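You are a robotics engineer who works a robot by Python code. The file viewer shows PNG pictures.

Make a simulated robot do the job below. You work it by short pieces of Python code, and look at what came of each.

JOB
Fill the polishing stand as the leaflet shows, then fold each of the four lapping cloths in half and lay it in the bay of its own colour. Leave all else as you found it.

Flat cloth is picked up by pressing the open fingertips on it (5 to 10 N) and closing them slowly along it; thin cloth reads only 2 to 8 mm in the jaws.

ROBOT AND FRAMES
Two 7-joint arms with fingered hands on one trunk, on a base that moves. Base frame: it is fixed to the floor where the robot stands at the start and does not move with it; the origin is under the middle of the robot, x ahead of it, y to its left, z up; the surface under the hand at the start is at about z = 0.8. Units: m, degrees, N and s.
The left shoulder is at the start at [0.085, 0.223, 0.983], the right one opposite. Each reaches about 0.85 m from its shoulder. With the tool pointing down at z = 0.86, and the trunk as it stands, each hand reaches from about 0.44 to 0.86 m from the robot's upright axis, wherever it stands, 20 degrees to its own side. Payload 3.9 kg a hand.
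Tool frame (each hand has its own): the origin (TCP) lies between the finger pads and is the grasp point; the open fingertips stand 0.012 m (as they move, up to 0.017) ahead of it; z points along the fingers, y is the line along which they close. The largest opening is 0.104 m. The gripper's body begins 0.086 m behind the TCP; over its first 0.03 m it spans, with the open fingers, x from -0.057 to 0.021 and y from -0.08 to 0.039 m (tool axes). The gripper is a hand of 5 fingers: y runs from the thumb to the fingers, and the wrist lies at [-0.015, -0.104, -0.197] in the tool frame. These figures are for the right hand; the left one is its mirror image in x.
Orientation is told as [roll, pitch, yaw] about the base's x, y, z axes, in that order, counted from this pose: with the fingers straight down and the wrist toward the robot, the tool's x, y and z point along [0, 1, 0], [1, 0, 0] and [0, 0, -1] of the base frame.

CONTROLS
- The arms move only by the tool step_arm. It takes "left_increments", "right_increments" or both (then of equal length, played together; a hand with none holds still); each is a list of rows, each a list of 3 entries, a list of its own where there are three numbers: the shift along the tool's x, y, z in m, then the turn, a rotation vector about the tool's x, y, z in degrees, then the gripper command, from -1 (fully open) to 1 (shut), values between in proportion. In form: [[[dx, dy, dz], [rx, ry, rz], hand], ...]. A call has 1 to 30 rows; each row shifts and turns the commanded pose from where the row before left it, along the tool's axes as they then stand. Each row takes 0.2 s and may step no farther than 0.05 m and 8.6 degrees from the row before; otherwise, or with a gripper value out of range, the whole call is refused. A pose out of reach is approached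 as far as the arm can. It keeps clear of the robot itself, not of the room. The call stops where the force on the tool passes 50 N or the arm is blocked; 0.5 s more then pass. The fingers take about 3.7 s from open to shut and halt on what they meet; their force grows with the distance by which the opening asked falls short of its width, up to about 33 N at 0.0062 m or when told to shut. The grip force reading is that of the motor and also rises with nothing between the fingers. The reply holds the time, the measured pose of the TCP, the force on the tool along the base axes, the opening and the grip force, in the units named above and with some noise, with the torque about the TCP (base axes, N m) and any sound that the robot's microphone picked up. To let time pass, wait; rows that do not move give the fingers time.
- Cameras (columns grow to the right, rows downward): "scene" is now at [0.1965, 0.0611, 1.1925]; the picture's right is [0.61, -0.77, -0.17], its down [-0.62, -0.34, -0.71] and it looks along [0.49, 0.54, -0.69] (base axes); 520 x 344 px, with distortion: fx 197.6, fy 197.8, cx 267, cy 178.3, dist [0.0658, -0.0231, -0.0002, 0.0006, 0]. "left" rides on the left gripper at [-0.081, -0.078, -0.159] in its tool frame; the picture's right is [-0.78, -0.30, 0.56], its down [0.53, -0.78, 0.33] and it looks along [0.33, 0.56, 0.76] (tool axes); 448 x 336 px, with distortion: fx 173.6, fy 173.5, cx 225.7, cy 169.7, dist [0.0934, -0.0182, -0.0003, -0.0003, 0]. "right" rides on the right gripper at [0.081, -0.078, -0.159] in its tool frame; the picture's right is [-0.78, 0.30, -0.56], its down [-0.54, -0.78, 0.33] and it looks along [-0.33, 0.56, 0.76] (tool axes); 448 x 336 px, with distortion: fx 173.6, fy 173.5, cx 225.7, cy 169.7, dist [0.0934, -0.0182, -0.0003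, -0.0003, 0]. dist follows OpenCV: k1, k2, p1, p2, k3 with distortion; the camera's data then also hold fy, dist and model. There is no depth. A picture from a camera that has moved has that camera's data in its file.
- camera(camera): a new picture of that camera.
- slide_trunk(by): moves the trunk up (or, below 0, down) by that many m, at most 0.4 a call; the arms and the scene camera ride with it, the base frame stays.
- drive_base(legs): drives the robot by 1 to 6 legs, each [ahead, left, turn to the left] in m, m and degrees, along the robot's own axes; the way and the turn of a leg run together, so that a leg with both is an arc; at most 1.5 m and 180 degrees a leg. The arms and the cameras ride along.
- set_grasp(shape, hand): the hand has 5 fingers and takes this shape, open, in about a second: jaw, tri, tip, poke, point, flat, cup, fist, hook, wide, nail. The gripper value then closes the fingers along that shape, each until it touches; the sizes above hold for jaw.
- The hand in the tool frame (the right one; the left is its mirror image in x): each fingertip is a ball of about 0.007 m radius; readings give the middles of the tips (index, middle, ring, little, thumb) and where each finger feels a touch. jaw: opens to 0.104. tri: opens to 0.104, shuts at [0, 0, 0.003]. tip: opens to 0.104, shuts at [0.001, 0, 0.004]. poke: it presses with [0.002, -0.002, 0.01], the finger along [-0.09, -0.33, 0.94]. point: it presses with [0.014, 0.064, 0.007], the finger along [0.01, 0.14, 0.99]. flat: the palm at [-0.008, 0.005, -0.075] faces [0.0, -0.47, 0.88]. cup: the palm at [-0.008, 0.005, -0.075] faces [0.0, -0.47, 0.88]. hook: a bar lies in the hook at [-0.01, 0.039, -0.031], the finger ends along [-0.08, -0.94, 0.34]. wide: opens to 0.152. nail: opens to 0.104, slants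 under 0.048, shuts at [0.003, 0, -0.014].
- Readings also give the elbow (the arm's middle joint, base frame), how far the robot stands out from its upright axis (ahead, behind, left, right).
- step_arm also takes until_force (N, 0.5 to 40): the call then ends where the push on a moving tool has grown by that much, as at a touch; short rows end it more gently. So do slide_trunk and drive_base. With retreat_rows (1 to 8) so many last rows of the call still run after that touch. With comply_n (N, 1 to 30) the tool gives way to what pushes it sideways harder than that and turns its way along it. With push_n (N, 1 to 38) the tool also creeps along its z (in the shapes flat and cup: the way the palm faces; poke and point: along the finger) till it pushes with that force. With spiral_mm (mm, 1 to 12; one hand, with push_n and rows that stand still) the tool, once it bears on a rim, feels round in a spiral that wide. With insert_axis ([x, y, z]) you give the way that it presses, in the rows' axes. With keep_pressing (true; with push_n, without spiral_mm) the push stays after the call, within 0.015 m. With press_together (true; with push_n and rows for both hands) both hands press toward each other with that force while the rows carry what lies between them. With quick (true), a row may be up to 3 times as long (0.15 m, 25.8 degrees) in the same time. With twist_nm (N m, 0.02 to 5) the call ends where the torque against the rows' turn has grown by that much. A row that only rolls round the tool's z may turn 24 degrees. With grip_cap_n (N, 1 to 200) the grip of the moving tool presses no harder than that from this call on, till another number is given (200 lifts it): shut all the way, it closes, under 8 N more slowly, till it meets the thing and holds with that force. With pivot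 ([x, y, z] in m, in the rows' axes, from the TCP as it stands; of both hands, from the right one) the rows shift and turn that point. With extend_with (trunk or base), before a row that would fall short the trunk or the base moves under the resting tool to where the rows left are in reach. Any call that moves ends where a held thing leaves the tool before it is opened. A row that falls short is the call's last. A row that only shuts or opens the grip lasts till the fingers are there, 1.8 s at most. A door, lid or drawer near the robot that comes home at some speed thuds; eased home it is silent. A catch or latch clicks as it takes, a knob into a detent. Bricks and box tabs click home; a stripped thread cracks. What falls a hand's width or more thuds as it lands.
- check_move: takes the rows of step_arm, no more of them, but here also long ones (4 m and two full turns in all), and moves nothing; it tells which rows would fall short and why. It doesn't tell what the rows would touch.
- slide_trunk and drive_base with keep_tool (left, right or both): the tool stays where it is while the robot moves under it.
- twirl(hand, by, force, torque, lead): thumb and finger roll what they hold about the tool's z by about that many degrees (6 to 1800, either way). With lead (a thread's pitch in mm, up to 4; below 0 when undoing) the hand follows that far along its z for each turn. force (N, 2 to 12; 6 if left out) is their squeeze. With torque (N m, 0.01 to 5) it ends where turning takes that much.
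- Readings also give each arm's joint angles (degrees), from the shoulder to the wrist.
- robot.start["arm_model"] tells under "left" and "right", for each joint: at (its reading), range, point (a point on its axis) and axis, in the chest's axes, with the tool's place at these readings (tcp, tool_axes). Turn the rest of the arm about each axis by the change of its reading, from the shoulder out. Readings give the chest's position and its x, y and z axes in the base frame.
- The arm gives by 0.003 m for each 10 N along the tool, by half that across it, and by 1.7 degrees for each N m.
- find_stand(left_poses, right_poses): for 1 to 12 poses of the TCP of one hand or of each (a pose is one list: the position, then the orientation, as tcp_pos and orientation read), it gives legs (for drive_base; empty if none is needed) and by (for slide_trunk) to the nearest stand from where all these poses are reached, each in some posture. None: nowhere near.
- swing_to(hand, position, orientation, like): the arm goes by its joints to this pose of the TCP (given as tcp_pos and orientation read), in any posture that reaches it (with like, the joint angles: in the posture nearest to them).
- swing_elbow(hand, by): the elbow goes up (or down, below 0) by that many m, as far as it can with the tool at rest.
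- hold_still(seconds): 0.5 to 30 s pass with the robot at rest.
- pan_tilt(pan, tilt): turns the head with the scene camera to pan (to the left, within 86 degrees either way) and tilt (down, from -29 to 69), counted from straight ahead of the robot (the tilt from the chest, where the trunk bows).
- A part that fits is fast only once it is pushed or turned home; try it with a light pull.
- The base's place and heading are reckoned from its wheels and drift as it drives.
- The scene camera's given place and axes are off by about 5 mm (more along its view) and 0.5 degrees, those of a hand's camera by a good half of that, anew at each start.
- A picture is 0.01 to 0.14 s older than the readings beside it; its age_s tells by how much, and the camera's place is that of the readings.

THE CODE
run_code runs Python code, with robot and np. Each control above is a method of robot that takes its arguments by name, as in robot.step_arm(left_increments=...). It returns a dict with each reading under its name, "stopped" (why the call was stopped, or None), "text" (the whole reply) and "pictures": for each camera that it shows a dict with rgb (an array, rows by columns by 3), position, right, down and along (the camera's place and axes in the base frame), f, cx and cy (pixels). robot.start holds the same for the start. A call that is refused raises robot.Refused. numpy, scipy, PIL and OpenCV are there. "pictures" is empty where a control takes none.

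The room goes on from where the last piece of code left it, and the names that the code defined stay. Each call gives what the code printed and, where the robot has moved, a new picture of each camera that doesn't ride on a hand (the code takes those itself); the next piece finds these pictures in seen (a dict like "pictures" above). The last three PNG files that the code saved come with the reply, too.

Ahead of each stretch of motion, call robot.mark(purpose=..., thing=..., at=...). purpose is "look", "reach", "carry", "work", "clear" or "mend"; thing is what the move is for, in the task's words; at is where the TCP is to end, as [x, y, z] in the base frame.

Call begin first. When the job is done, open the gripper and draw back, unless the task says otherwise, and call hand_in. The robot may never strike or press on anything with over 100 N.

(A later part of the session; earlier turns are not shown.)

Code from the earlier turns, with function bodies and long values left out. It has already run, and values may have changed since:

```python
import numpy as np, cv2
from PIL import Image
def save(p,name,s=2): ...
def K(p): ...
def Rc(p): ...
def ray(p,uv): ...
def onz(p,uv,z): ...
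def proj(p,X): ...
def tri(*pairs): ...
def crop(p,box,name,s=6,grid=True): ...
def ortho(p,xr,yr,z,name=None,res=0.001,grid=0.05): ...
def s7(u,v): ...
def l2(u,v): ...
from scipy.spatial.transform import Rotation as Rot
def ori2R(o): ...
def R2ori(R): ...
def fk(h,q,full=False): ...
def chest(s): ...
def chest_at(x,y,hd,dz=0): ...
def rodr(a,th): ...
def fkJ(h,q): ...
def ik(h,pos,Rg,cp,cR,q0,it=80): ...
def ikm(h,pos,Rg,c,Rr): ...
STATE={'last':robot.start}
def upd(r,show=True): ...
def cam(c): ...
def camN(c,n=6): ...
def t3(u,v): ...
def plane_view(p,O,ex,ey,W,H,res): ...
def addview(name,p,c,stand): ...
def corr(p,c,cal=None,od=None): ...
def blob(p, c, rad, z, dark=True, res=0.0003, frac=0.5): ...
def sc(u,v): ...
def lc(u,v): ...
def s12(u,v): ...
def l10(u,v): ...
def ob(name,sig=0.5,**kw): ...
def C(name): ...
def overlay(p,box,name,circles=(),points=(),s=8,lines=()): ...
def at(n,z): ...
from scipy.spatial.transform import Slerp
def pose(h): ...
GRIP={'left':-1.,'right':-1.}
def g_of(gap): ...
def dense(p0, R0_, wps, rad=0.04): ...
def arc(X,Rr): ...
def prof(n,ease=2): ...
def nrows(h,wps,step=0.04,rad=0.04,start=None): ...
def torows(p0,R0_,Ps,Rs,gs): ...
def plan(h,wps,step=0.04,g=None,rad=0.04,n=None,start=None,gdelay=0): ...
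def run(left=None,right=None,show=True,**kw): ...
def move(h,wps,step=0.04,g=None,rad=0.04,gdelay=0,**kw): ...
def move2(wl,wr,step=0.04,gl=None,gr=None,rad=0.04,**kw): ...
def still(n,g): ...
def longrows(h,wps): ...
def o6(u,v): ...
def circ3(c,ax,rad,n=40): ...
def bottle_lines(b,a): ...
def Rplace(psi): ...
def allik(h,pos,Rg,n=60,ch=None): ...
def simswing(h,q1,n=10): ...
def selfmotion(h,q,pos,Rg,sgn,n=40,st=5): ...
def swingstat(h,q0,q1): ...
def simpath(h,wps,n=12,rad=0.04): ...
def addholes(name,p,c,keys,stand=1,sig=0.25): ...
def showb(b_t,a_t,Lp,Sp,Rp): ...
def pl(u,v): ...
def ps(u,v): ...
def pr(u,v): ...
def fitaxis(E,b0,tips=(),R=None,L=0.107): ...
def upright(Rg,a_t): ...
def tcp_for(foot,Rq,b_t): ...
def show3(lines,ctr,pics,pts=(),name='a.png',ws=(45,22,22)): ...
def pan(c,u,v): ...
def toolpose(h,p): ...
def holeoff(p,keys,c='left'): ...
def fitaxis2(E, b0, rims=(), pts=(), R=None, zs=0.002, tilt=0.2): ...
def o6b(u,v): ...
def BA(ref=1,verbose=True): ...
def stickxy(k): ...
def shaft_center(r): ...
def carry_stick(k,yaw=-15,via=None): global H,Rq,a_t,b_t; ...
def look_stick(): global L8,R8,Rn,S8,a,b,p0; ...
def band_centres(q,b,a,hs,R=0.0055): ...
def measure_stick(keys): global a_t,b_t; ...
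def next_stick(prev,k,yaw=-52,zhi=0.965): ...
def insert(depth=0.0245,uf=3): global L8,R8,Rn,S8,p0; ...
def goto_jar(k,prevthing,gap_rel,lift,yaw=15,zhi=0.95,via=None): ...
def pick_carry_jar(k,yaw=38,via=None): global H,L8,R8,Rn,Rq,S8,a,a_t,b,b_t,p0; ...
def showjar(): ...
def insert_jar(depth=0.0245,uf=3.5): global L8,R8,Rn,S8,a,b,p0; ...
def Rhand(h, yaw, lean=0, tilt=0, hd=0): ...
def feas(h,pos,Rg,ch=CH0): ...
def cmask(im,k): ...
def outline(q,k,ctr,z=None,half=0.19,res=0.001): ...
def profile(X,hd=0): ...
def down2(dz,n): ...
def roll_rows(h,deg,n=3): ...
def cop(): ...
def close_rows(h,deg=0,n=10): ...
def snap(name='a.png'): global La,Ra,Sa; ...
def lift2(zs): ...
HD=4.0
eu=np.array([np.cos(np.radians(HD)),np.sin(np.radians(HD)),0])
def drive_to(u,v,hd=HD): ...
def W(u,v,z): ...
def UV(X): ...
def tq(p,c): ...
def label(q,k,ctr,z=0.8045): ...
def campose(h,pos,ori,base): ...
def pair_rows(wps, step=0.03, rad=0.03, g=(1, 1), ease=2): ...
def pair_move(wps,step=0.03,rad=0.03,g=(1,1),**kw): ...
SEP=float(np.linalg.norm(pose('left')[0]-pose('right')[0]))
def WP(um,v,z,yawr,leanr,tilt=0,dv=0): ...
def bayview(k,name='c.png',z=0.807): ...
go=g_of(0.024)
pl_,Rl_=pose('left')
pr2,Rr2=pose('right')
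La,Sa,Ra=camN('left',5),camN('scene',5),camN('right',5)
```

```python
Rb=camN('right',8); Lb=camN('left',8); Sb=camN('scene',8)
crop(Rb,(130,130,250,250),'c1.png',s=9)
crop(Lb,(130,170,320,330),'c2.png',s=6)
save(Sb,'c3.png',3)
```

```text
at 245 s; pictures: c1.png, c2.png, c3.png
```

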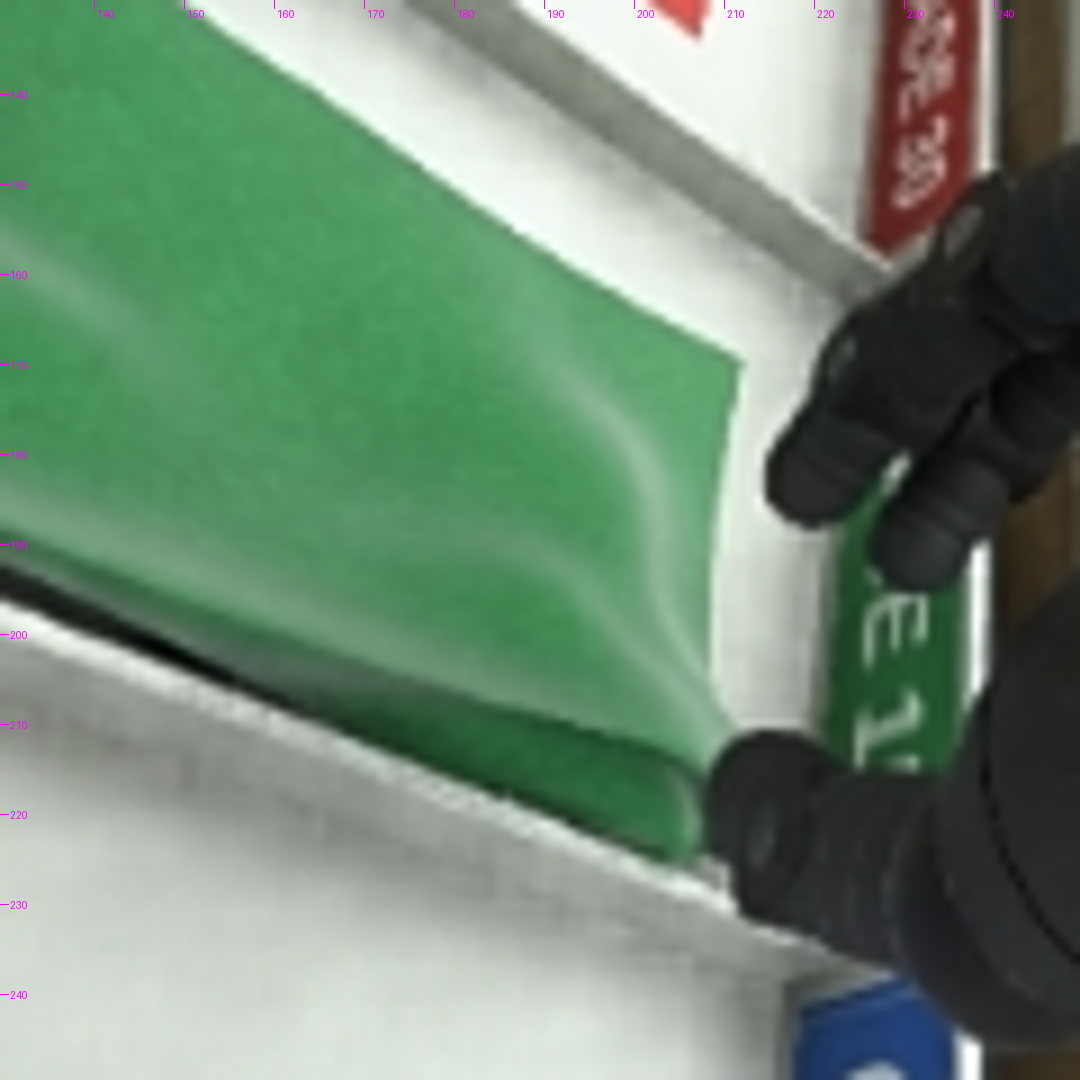

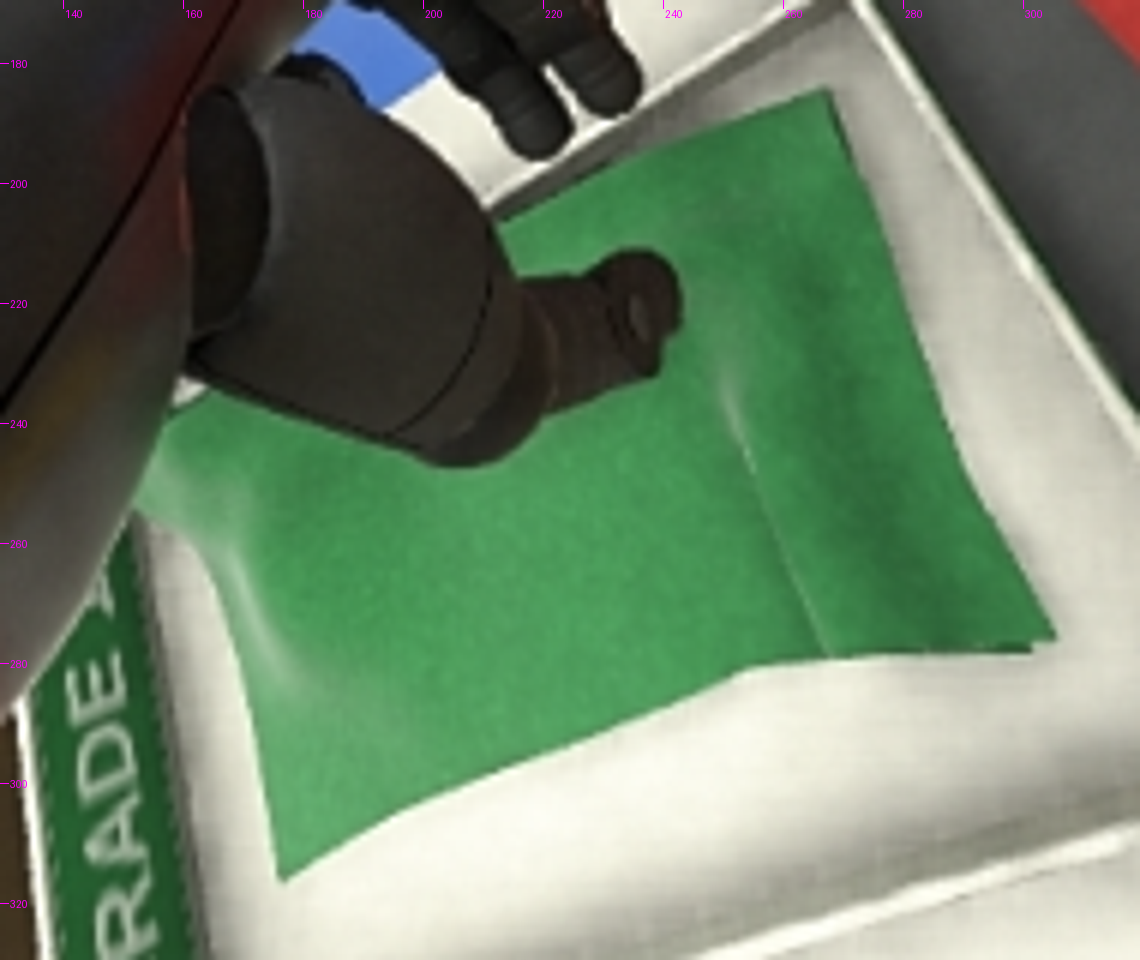

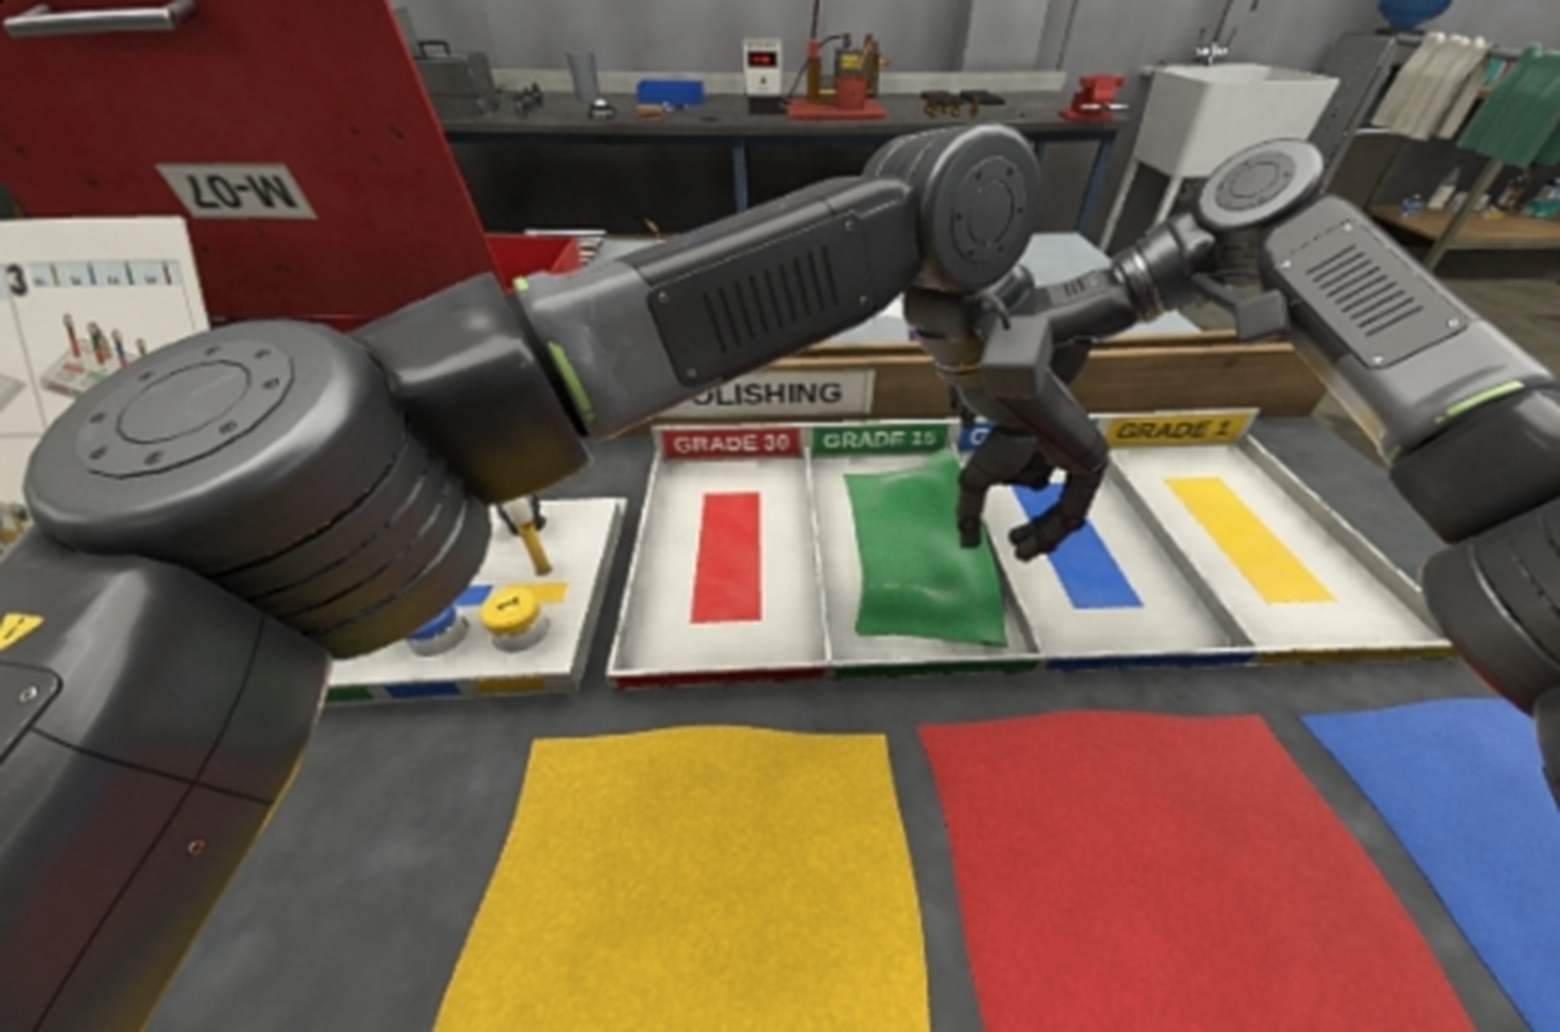

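```python
robot.mark(purpose='reach',thing='yellow lapping cloth',at=W(0.453,0.208,0.8135).round(3).tolist())
drive_to(0.113,0.05)
snap()
print(UV(pose('left')[0]),UV(pose('right')[0]))
ims=[]
for p,c_ in ((Sa,'scene'),(La,'left')):
    ortho(tq(p,c_),(0.36,0.76),(-0.25,0.40),0.8043,'/tmp/t.png',res=0.0008,grid=0.05); ims.append(np.array(Image.open('/tmp/t.png')))
Image.fromarray(np.vstack(ims)).save('o.png')
```

```text
leg [-0.108 -0.111 -0.3  ]
stopped None dt 2.0 u,v 0.112 0.053 3.9 gaps 0.0236 0.0248
[ 0.64795018 -0.11938955  0.9001    ] [ 0.81236278 -0.15935575  0.9005    ]
at 247 s; pictures: scene, a.png, t.png, o.png
```

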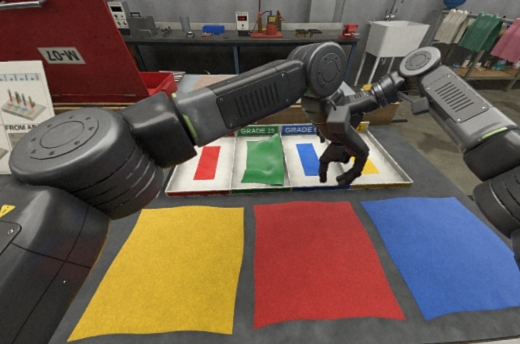

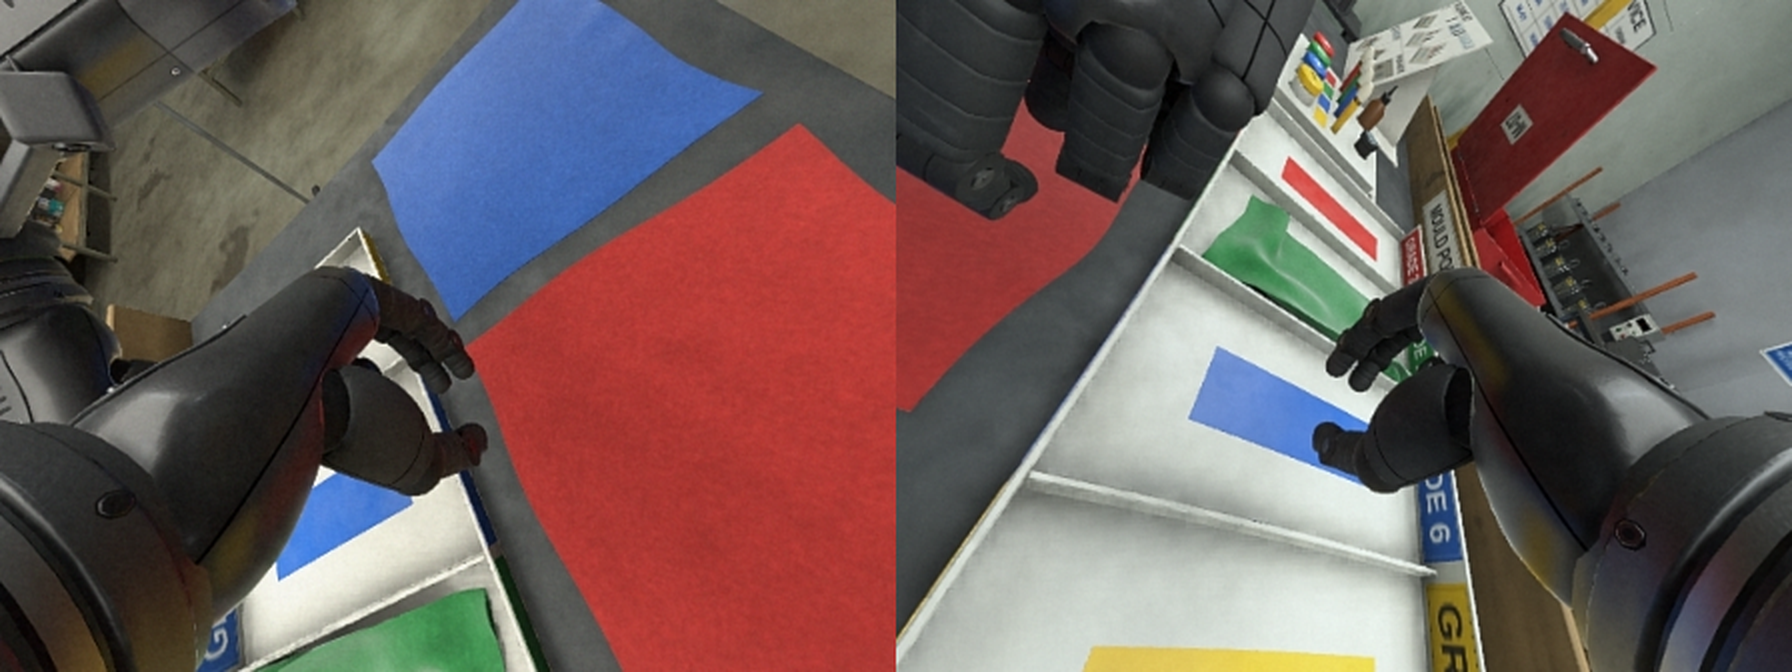

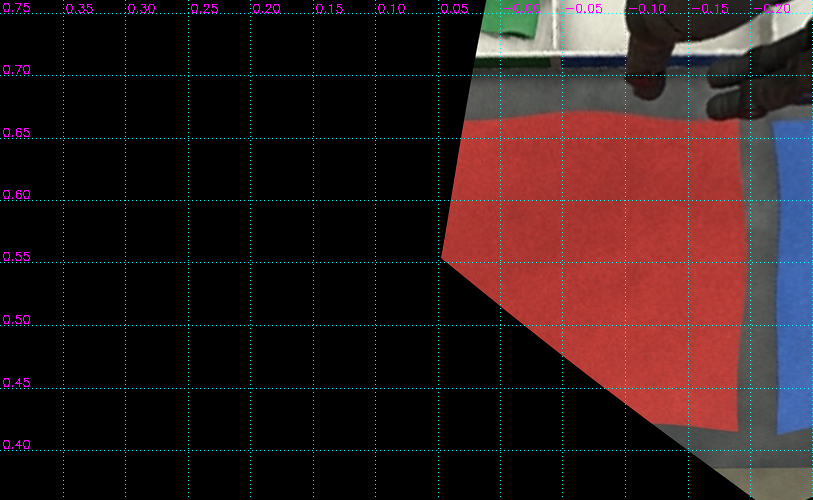

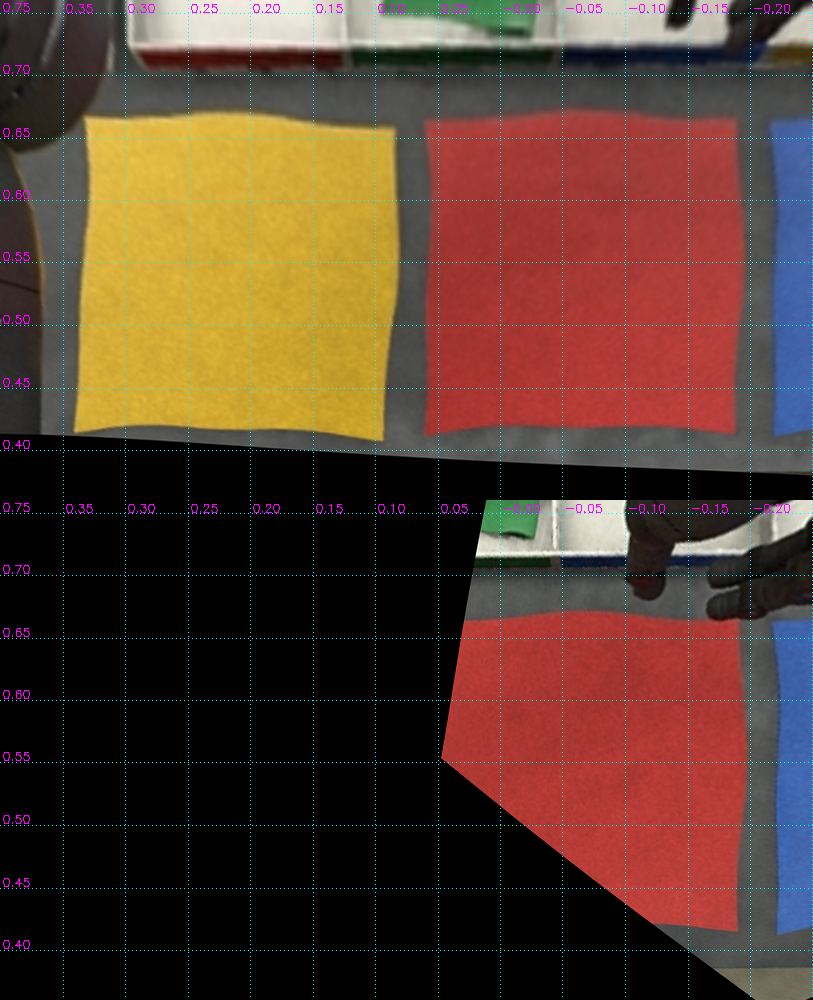

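```python
X,im,m=outline(tq(Sb:=camN('scene',6),'scene'),'y',(0.54,0.21))
P,U=profile(X); print(P.round(4))
for v0 in (0.12,0.21,0.31):
    uu=X[np.abs(X[:,1]-v0)<0.004,0]; print(v0,uu.min().round(4),uu.max().round(4))
print(np.polyfit(P[:,0]-0.54,P[:,3],1))
print(SEP)
print(STATE['last']['text'])
```

```text
[[0.431  0.341  0.092  0.2165 0.249 ]
 [0.4588 0.339  0.09   0.2145 0.249 ]
 [0.4865 0.339  0.087  0.213  0.252 ]
 [0.5143 0.338  0.082  0.21   0.256 ]
 [0.542  0.337  0.08   0.2085 0.257 ]
 [0.5698 0.334  0.079  0.2065 0.255 ]
 [0.5975 0.331  0.081  0.206  0.25  ]
 [0.6253 0.331  0.082  0.2065 0.249 ]
 [0.653  0.333  0.082  0.2075 0.251 ]]
0.12 0.41 0.662
0.21 0.416 0.673
0.31 0.417 0.669
[-0.04655661  0.20998312]
0.17651031131353204
clock: 247.4
left_tcp_pos: [0.6547, -0.0739, 0.9001]
left_orientation: [-0.3, 8.3, -86.5]
left_ft_force: [-0.8, 0.4, -0.1]
left_torque: [-0.06, -0.12, 0.04]
left_finger_gap: 0.0236
left_gripper_force: 0.1
left_shape: tri
left_fingertips: [[-0.009, 0.0194, 0.0041], [0.0082, 0.019, 0.004], [0.0253, -0.0069, -0.0551], [0.0358, -0.0085, -0.0617], [0.0001, -0.0192, 0.0027]]
left_joint angles: [117.7, -6.6, -84.5, 56.2, 111.0, -74.4, -26.6]
left_elbow: [0.498, 0.252, 1.057]
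right_tcp_pos: [0.8215, -0.1023, 0.9005]
right_orientation: [-6.8, -12.7, 87.6]
right_ft_force: [0.5, 0.5, 0.1]
right_torque: [-0.06, 0.06, 0.04]
right_finger_gap: 0.0248
right_gripper_force: 0.1
right_shape: tri
right_fingertips: [[0.0087, 0.0198, 0.0038], [-0.009, 0.0189, 0.0033], [-0.024, -0.0069, -0.055], [-0.0359, -0.0081, -0.0621], [0.0001, -0.0199, 0.0026]]
right_joint angles: [106.7, 29.6, -67.8, 39.0, 118.8, -84.8, -74.0]
right_elbow: [0.511, -0.283, 1.0]
trunk travel left (down, up): [-0.118, 0.273]
robot x, y, heading: [0.1083, 0.061, 3.9]
stands out: [0.75, 0.44, 0.28, 0.44]
chest position: [0.1601, 0.0627, 0.9939]
chest axes: [[0.9623, 0.0621, -0.265], [-0.064, 0.998, 0.0015], [0.2645, 0.0155, 0.9643]]
head pan, tilt: [-3.0, 27.0]
at 247 s; pictures: none, as the robot has not moved
```

```python
hdY=HD-2.1
PN=(0.450,0.2150); PF=(0.628,0.2085)
RL=Rhand('left',-90,0,-0.7,hdY); RR=Rhand('right',88,5,0.7,hdY)
g0=g_of(0.048)
wps=[(W(PN[0]+0.01,PN[1]-0.02,0.875),RL,W(PF[0]+0.01,PF[1]-0.02,0.875),RR),(W(*PN,0.825),RL,W(*PF,0.825),RR)]
for h,p,R_ in (('left',W(*PN,0.811),RL),('right',W(*PF,0.811),RR)):
    q,e=feas(h,p,R_,ch=chest(STATE['last'])); print(h,np.round(q),e)
robot.mark(purpose='reach',thing='yellow lapping cloth',at=W(*PN,0.8135).round(3).tolist())
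rl,rr=pair_rows(wps,0.04,0.04,(g0,g0))
rl+=torows(W(*PN,0.825),RL,[W(*PN,0.818),W(*PN,0.8138)],[RL]*2,[g0]*2)
rr+=torows(W(*PF,0.825),RR,[W(*PF,0.818),W(*PF,0.8140)],[RR]*2,[g0]*2)
t=robot.check_move(left_increments=rl,right_increments=rr)['text']; print(len(rl),t)
if t.startswith('every'):
    r=run(left=rl,right=rr)
    print(UV(pose('left')[0]),UV(pose('right')[0]),r['left_fingertips'],r['right_fingertips'])
    snap()
```

```text
left [106.  74. -85. 137. 114. -61. -34.] 4.979234044710293e-06
right [108.   6. -89.  82.  94. -54. -12.] 6.263672749966479e-05
16 every row is in reach
left fingertips at the last pose, as now bent (base frame): [[0.425, 0.227, 0.81], [0.442, 0.227, 0.81], [0.458, 0.254, 0.87], [0.469, 0.256, 0.876], [0.433, 0.266, 0.811]]
right fingertips at the last pose, as now bent (base frame): [[0.604, 0.271, 0.809], [0.622, 0.27, 0.811], [0.632, 0.244, 0.87], [0.643, 0.242, 0.878], [0.613, 0.231, 0.81]]
stopped: None t 251.6
  left [0.4342 0.246  0.814 ] [-0.1, -0.8, -88.1] F [-0.3, 0.7, -0.1] gap 0.0464 gf 0.2 q [102.  73. -80. 136. 113. -62. -32.]
  right [0.6121 0.2513 0.8131] [-5.0, -0.9, 90.0] F [0.0, 0.3, 0.7] gap 0.0463 gf 0.1 q [107.   6. -87.  83.  94. -55. -12.]
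  | left joints allow a turn about the tool's z of: [190.0, -20.0]
  | right joints allow a turn about the tool's z of: [110.0, -70.0]
[0.4503024 0.2151125 0.814    ] [0.62813876 0.20798991 0.8131    ] [[-0.0085, 0.0314, 0.0043], [0.0083, 0.0311, 0.004], [0.0253, -0.0069, -0.0551], [0.0358, -0.0085, -0.0617], [-0.0003, -0.0318, 0.003]] [[0.0089, 0.0308, 0.0039], [-0.009, 0.0315, 0.0039], [-0.024, -0.0069, -0.055], [-0.0366, -0.0084, -0.0619], [0.0001, -0.032, 0.0028]]
at 252 s; pictures: scene, a.png
```

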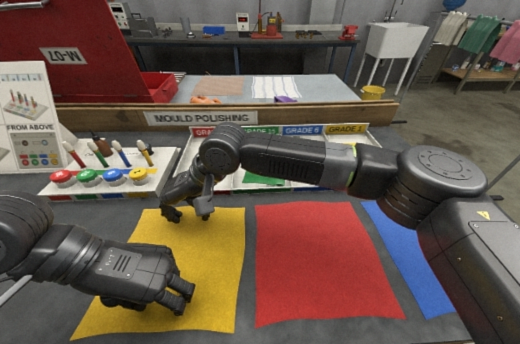

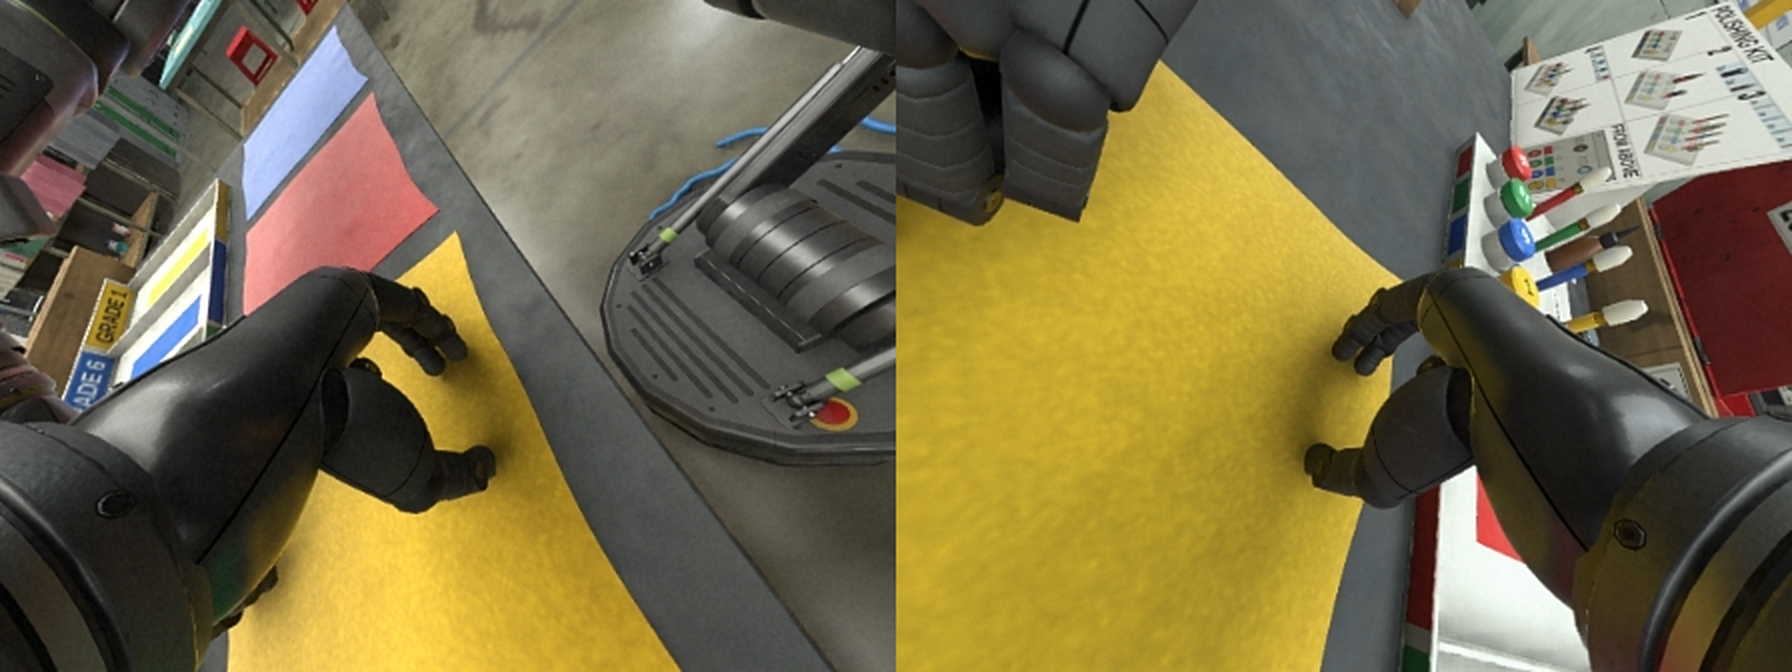

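```python
robot.mark(purpose='work',thing='yellow lapping cloth',at=W(*PF,0.811).round(3).tolist())
r=run(right=still(4,GRIP['right'])+still(3,1.0),push_n=9,grip_cap_n=25)
print(r['right_fingertips'],UV(pose('right')[0]))
snap()
```

```text
stopped: stopped in row 7 (right hand): the held thing left the tool; the commanded pose is now the measured one t 255.4
  right [0.6123 0.2529 0.8109] [-4.9, -1.3, 90.0] F [0.9, 1.6, 2.6] gap 0.0065 gf 25.1 q [106.   6. -87.  83.  93. -54. -12.]
  | right joints allow a turn about the tool's z of: [110.0, -70.0]
  | stopped in row 7 (right hand): the held thing left the tool; the commanded pose is now the measured one
[[0.0075, 0.0107, 0.0025], [-0.0116, -0.0127, -0.0031], [-0.0245, -0.0067, -0.0629], [-0.0366, -0.0076, -0.068], [0.0029, 0.0029, -0.0044]] [0.62844988 0.20957206 0.8109    ]
at 256 s; pictures: scene, a.png
```

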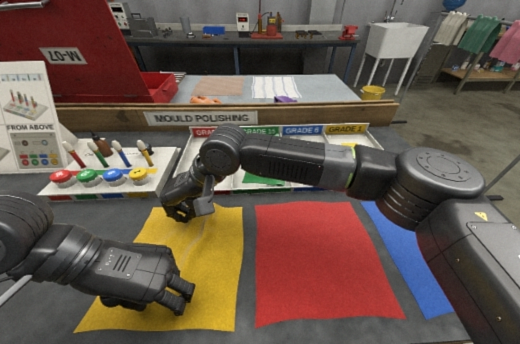

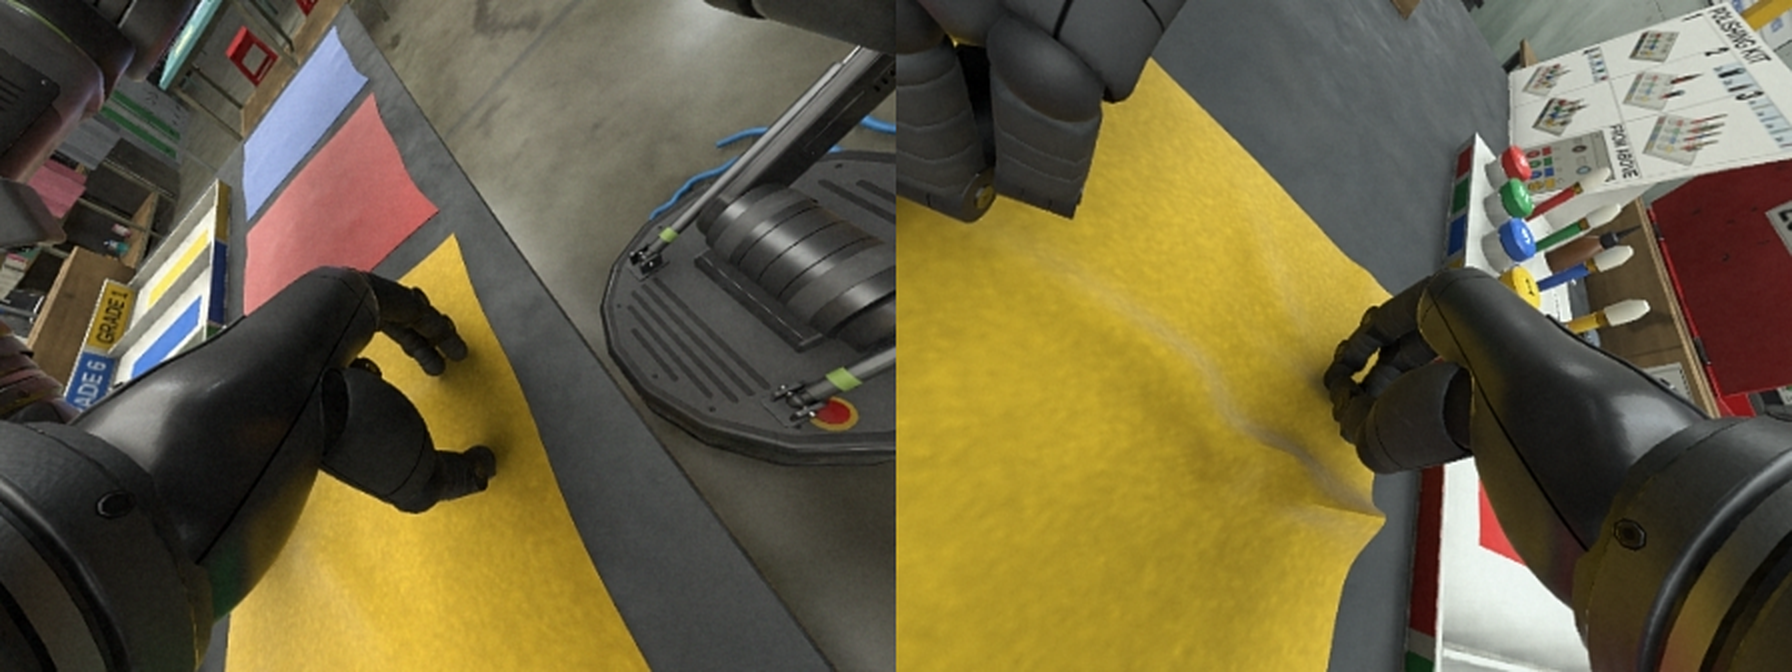

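```python
Rb=camN('right',8); Sb=camN('scene',8); Lb=camN('left',4)
crop(Rb,(170,130,290,300),'c1.png',s=6)
crop(Sb,(130,160,260,260),'c2.png',s=8)
ims=[]
for p,c_ in ((Sb,'scene'),(Rb,'right')):
    ortho(tq(p,c_),(0.38,0.72),(0.04,0.38),0.8043,'/tmp/t.png',res=0.0005,grid=0.05); ims.append(np.array(Image.open('/tmp/t.png')))
Image.fromarray(np.hstack(ims)).save('o.png')
print(STATE['last']['text'])
```

```text
clock: 255.4
left_tcp_pos: [0.4342, 0.2459, 0.8142]
left_orientation: [-0.1, -0.7, -88.2]
left_ft_force: [-0.2, 0.6, -0.1]
left_mean force: [-0.17, 0.64, -0.14]
left_torque: [-0.1, -0.02, 0.01]
left_finger_gap: 0.0464
left_gripper_force: 0.0
left_shape: tri
left_fingertips: [[-0.0085, 0.0314, 0.0043], [0.0083, 0.0311, 0.004], [0.0253, -0.0069, -0.0551], [0.0358, -0.0085, -0.0617], [-0.0003, -0.0318, 0.003]]
left_joint angles: [101.6, 72.6, -79.8, 136.3, 113.0, -62.5, -31.8]
left_elbow: [0.277, 0.603, 0.981]
right_tcp_pos: [0.6123, 0.2529, 0.8109]
right_orientation: [-4.9, -1.3, 90.0]
right_ft_force: [0.9, 1.6, 2.6]
right_mean force: [-1.06, 0.53, 8.2]
right_torque: [0.01, 0.06, 0.02]
right_finger_gap: 0.0065
right_gripper_force: 25.1
right_shape: tri
right_fingertips: [[0.0075, 0.0107, 0.0025], [-0.0116, -0.0127, -0.0031], [-0.0245, -0.0067, -0.0629], [-0.0366, -0.0076, -0.068], [0.0029, 0.0029, -0.0044]]
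right_joint angles: [106.0, 6.4, -87.1, 82.8, 93.3, -54.5, -12.4]
right_elbow: [0.536, -0.152, 0.992]
right joints allow a turn about the tool's z of: [110.0, -70.0]
trunk travel left (down, up): [-0.119, 0.273]
robot x, y, heading: [0.1083, 0.061, 3.9]
stands out: [0.57, 0.44, 0.6, 0.3]
chest position: [0.1578, 0.0659, 0.9947]
chest axes: [[0.9631, 0.0612, -0.262], [-0.0639, 0.998, -0.0018], [0.2614, 0.0185, 0.9651]]
head pan, tilt: [-3.0, 27.0]
stopped in row 7 (right hand): the held thing left the tool; the commanded pose is now the measured one
at 256 s; pictures: c2.png, t.png, o.png
```

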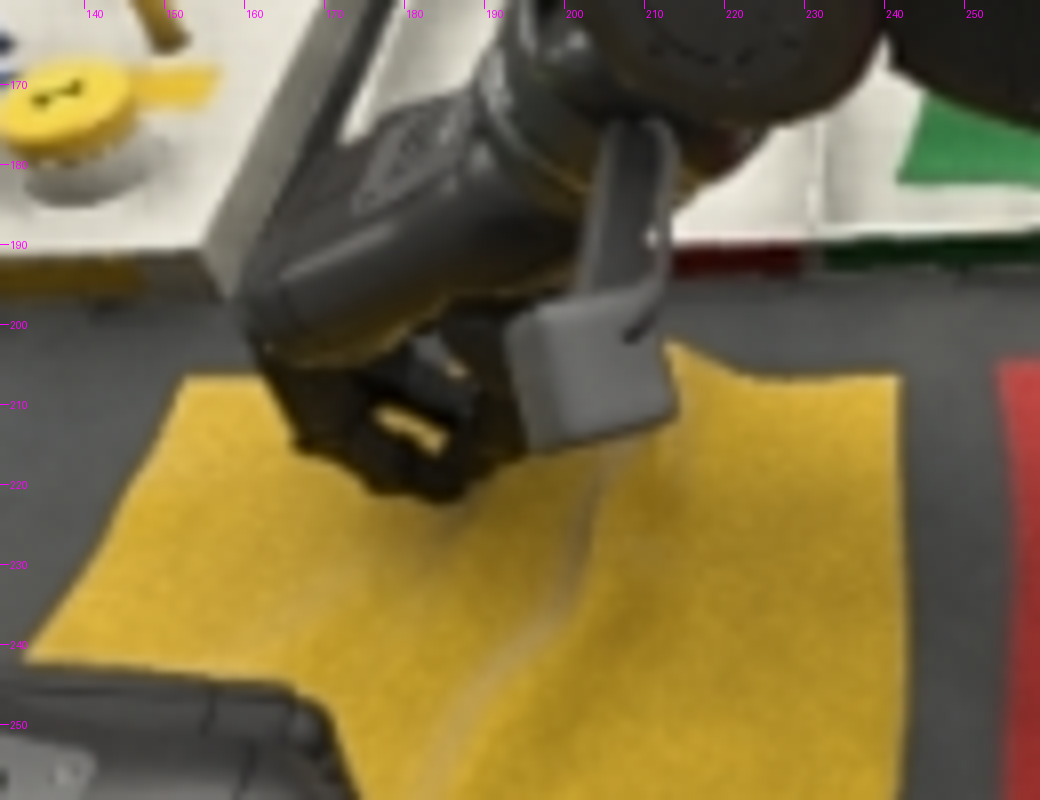

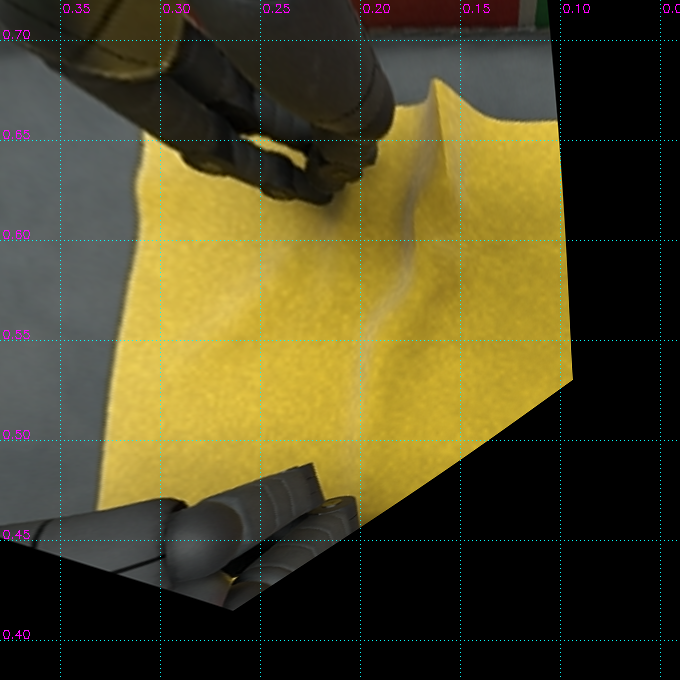

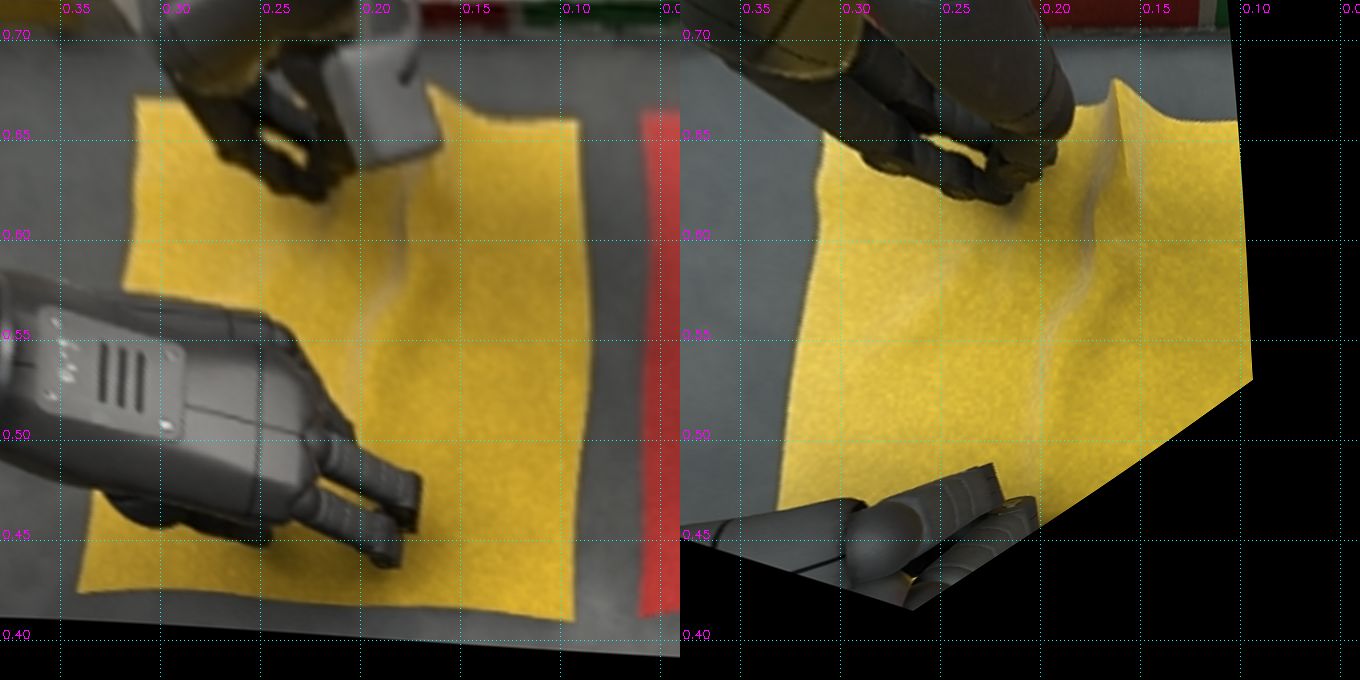

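```python
robot.mark(purpose='mend',thing='yellow lapping cloth',at=W(0.628,0.236,0.811).round(3).tolist())
p0,Rn=pose('right'); d=W(0.0,0.027,0)-W(0,0,0)-0.001*eu
r=run(right=torows(p0,Rn,[p0+d*f for f in (0.15,0.4,0.65,0.88,1.0)],[Rn]*5,[1.0]*5),push_n=4)
print(UV(pose('right')[0]),r['right_fingertips'])
def topview(k=None,ur=(0.38,0.72),vr=(0.04,0.38),cams=('scene','right'),name='o.png'):
    ims=[]
    for c_ in cams:
        ortho(tq(camN(c_,3),c_),ur,vr,0.8043,'/tmp/t.png',res=0.0006,grid=0.05); ims.append(np.array(Image.open('/tmp/t.png')))
    Image.fromarray(np.hstack(ims)).save(name)
topview()
```

```text
stopped: None t 257.2
  right [0.6104 0.279  0.8133] [-4.9, -1.2, 90.0] F [2.8, -1.4, 4.1] gap 0.0 gf 25.2 q [106.   2. -87.  78.  93. -55. -12.]
  | right joints allow a turn about the tool's z of: [90.0, -60.0]
[0.62837515 0.23574102 0.8133    ] [[0.0094, 0.0058, 0.0039], [-0.0094, -0.0068, -0.0001], [-0.0252, -0.0074, -0.0597], [-0.0369, -0.007, -0.0664], [0.0014, 0.0013, 0.0032]]
at 257 s; pictures: scene, t.png, o.png
```

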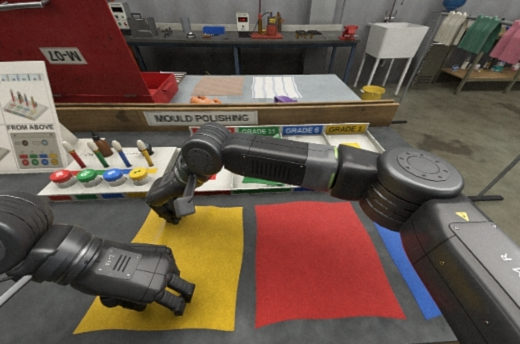

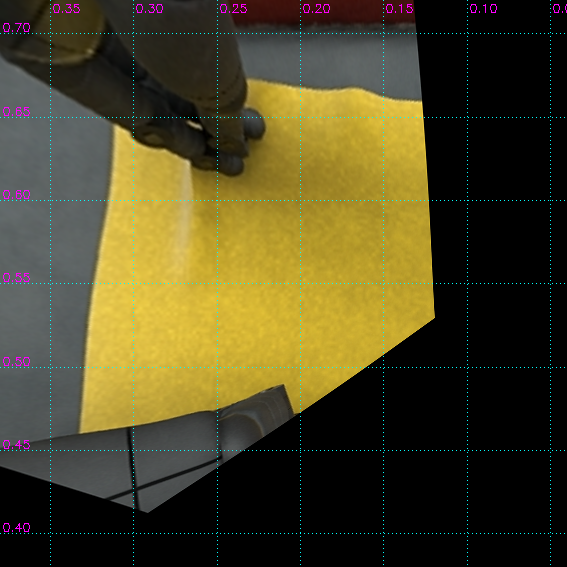

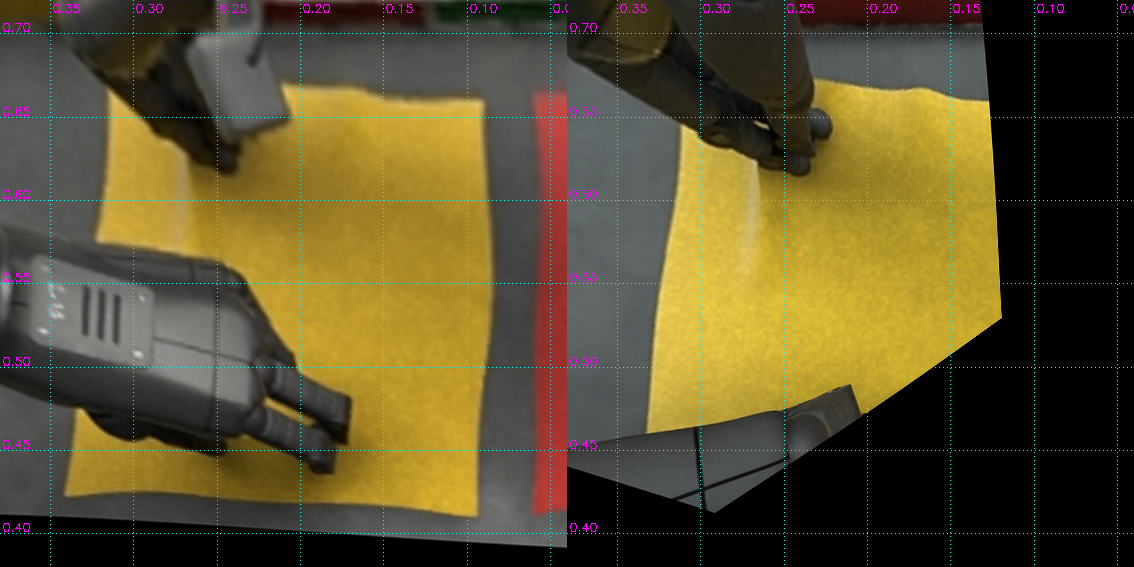

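```python
PF=(0.628,0.2125); RR=Rhand('right',88,4,2.8,hdY)
robot.mark(purpose='mend',thing='yellow lapping cloth',at=W(*PF,0.8135).round(3).tolist())
p0,Rn=pose('right'); u0,v0,_=UV(p0)
Ps=[W(u0,v0,0.818),W(u0,v0-0.004,0.822),W(u0,v0-0.011,0.823),W(u0,v0-0.018,0.823),W(*PF,0.822),W(*PF,0.821),W(*PF,0.819),W(*PF,0.817),W(*PF,0.8155)]
Rs=Slerp([0,1],Rot.from_matrix([Rn,RR]))(np.clip(np.linspace(0.1,1.6,9),0,1)).as_matrix()
r=run(right=torows(p0,Rn,Ps,Rs,[1.0]+[g0]*8)); cop()
T0=np.array(r['right_torque']);F0=np.array(r['right_ft_force']); print(r['right_fingertips'])
r=run(right=still(6,g0),push_n=8,keep_pressing=True); cop(); print(r['right_fingertips'],r.get('right_mean force'))
dT=np.array(r['right_torque'])-T0; dF=np.array(r['right_ft_force'])-F0; print(dF,dT,'cop y',dT[0]/dF[2],'x',-dT[1]/dF[2])
print(r['text'])
topview()
```

```text
stopped: None t 259.6
  right [0.6105 0.2561 0.8148] [-3.7, -3.0, 90.0] F [0.4, 0.4, 0.3] gap 0.0479 gf 0.1 q [105.   7. -85.  83.  93. -55. -13.]
  | right joints allow a turn about the tool's z of: [110.0, -70.0]
   left Fz -0.1 T [-0.1, -0.03, 0.02] cop y -0.200 None
   right Fz 0.3 T [-0.04, 0.05, 0.04] cop y -0.080 None
[[0.0088, 0.0311, 0.0043], [-0.0093, 0.0308, 0.0041], [-0.0251, -0.0069, -0.0549], [-0.0365, -0.0079, -0.0619], [-0.0001, -0.0321, 0.0028]]
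stopped: None t 261.0
  right [0.6104 0.2567 0.8135] [-3.8, -2.7, 90.0] F [0.5, -0.8, 8.2] gap 0.0488 gf 0.1 q [105.   6. -85.  82.  93. -55. -13.]
  | right_touch: [-, -, -, -, [0.0029, -0.0363, 0.0123]]
  | right joints allow a turn about the tool's z of: [110.0, -70.0]
   left Fz -0.1 T [-0.11, -0.04, 0.02] cop y -0.220 None
   right Fz 8.2 T [-0.32, 0.05, 0.04] cop y -0.039 [None, None, None, None, [0.0029, -0.0363, 0.0123]]
[[0.0088, 0.0311, 0.0043], [-0.0093, 0.0308, 0.0041], [-0.0251, -0.0069, -0.0549], [-0.0365, -0.0079, -0.0619], [-0.0001, -0.0326, 0.0026]] [0.14, -0.31, 7.09]
[ 0.1 -1.2  7.9] [-0.28  0.    0.  ] cop y -0.03544303797468355 x -0.0
clock: 261.0
left_tcp_pos: [0.434, 0.2459, 0.8138]
left_orientation: [-0.1, -0.7, -88.2]
left_ft_force: [-0.3, 0.7, -0.1]
left_mean force: [-0.24, 0.69, -0.18]
left_torque: [-0.11, -0.04, 0.02]
left_finger_gap: 0.0464
left_gripper_force: 0.1
left_shape: tri
left_fingertips: [[-0.0085, 0.0314, 0.0043], [0.0083, 0.0311, 0.004], [0.0253, -0.0069, -0.0551], [0.0358, -0.0085, -0.0617], [-0.0003, -0.0318, 0.003]]
left_joint angles: [101.4, 72.6, -79.8, 136.2, 113.1, -62.5, -31.9]
left_elbow: [0.277, 0.603, 0.981]
right_tcp_pos: [0.6104, 0.2567, 0.8135]
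right_orientation: [-3.8, -2.7, 90.0]
right_ft_force: [0.5, -0.8, 8.2]
right_mean force: [0.14, -0.31, 7.09]
right_still pressing with: 8
right_torque: [-0.32, 0.05, 0.04]
right_finger_gap: 0.0488
right_gripper_force: 0.1
right_shape: tri
right_fingertips: [[0.0088, 0.0311, 0.0043], [-0.0093, 0.0308, 0.0041], [-0.0251, -0.0069, -0.0549], [-0.0365, -0.0079, -0.0619], [-0.0001, -0.0326, 0.0026]]
right_touch: [-, -, -, -, [0.0029, -0.0363, 0.0123]]
right_joint angles: [104.6, 6.3, -85.3, 82.3, 93.3, -54.8, -12.8]
right_elbow: [0.536, -0.151, 0.984]
right joints allow a turn about the tool's z of: [110.0, -70.0]
trunk travel left (down, up): [-0.119, 0.272]
robot x, y, heading: [0.1083, 0.0609, 3.9]
stands out: [0.57, 0.44, 0.6, 0.3]
chest position: [0.1571, 0.0654, 0.9948]
chest axes: [[0.9633, 0.0614, -0.2613], [-0.064, 0.998, -0.0014], [0.2607, 0.0181, 0.9653]]
head pan, tilt: [-3.0, 27.0]
at 261 s; pictures: scene, t.png, o.png
```

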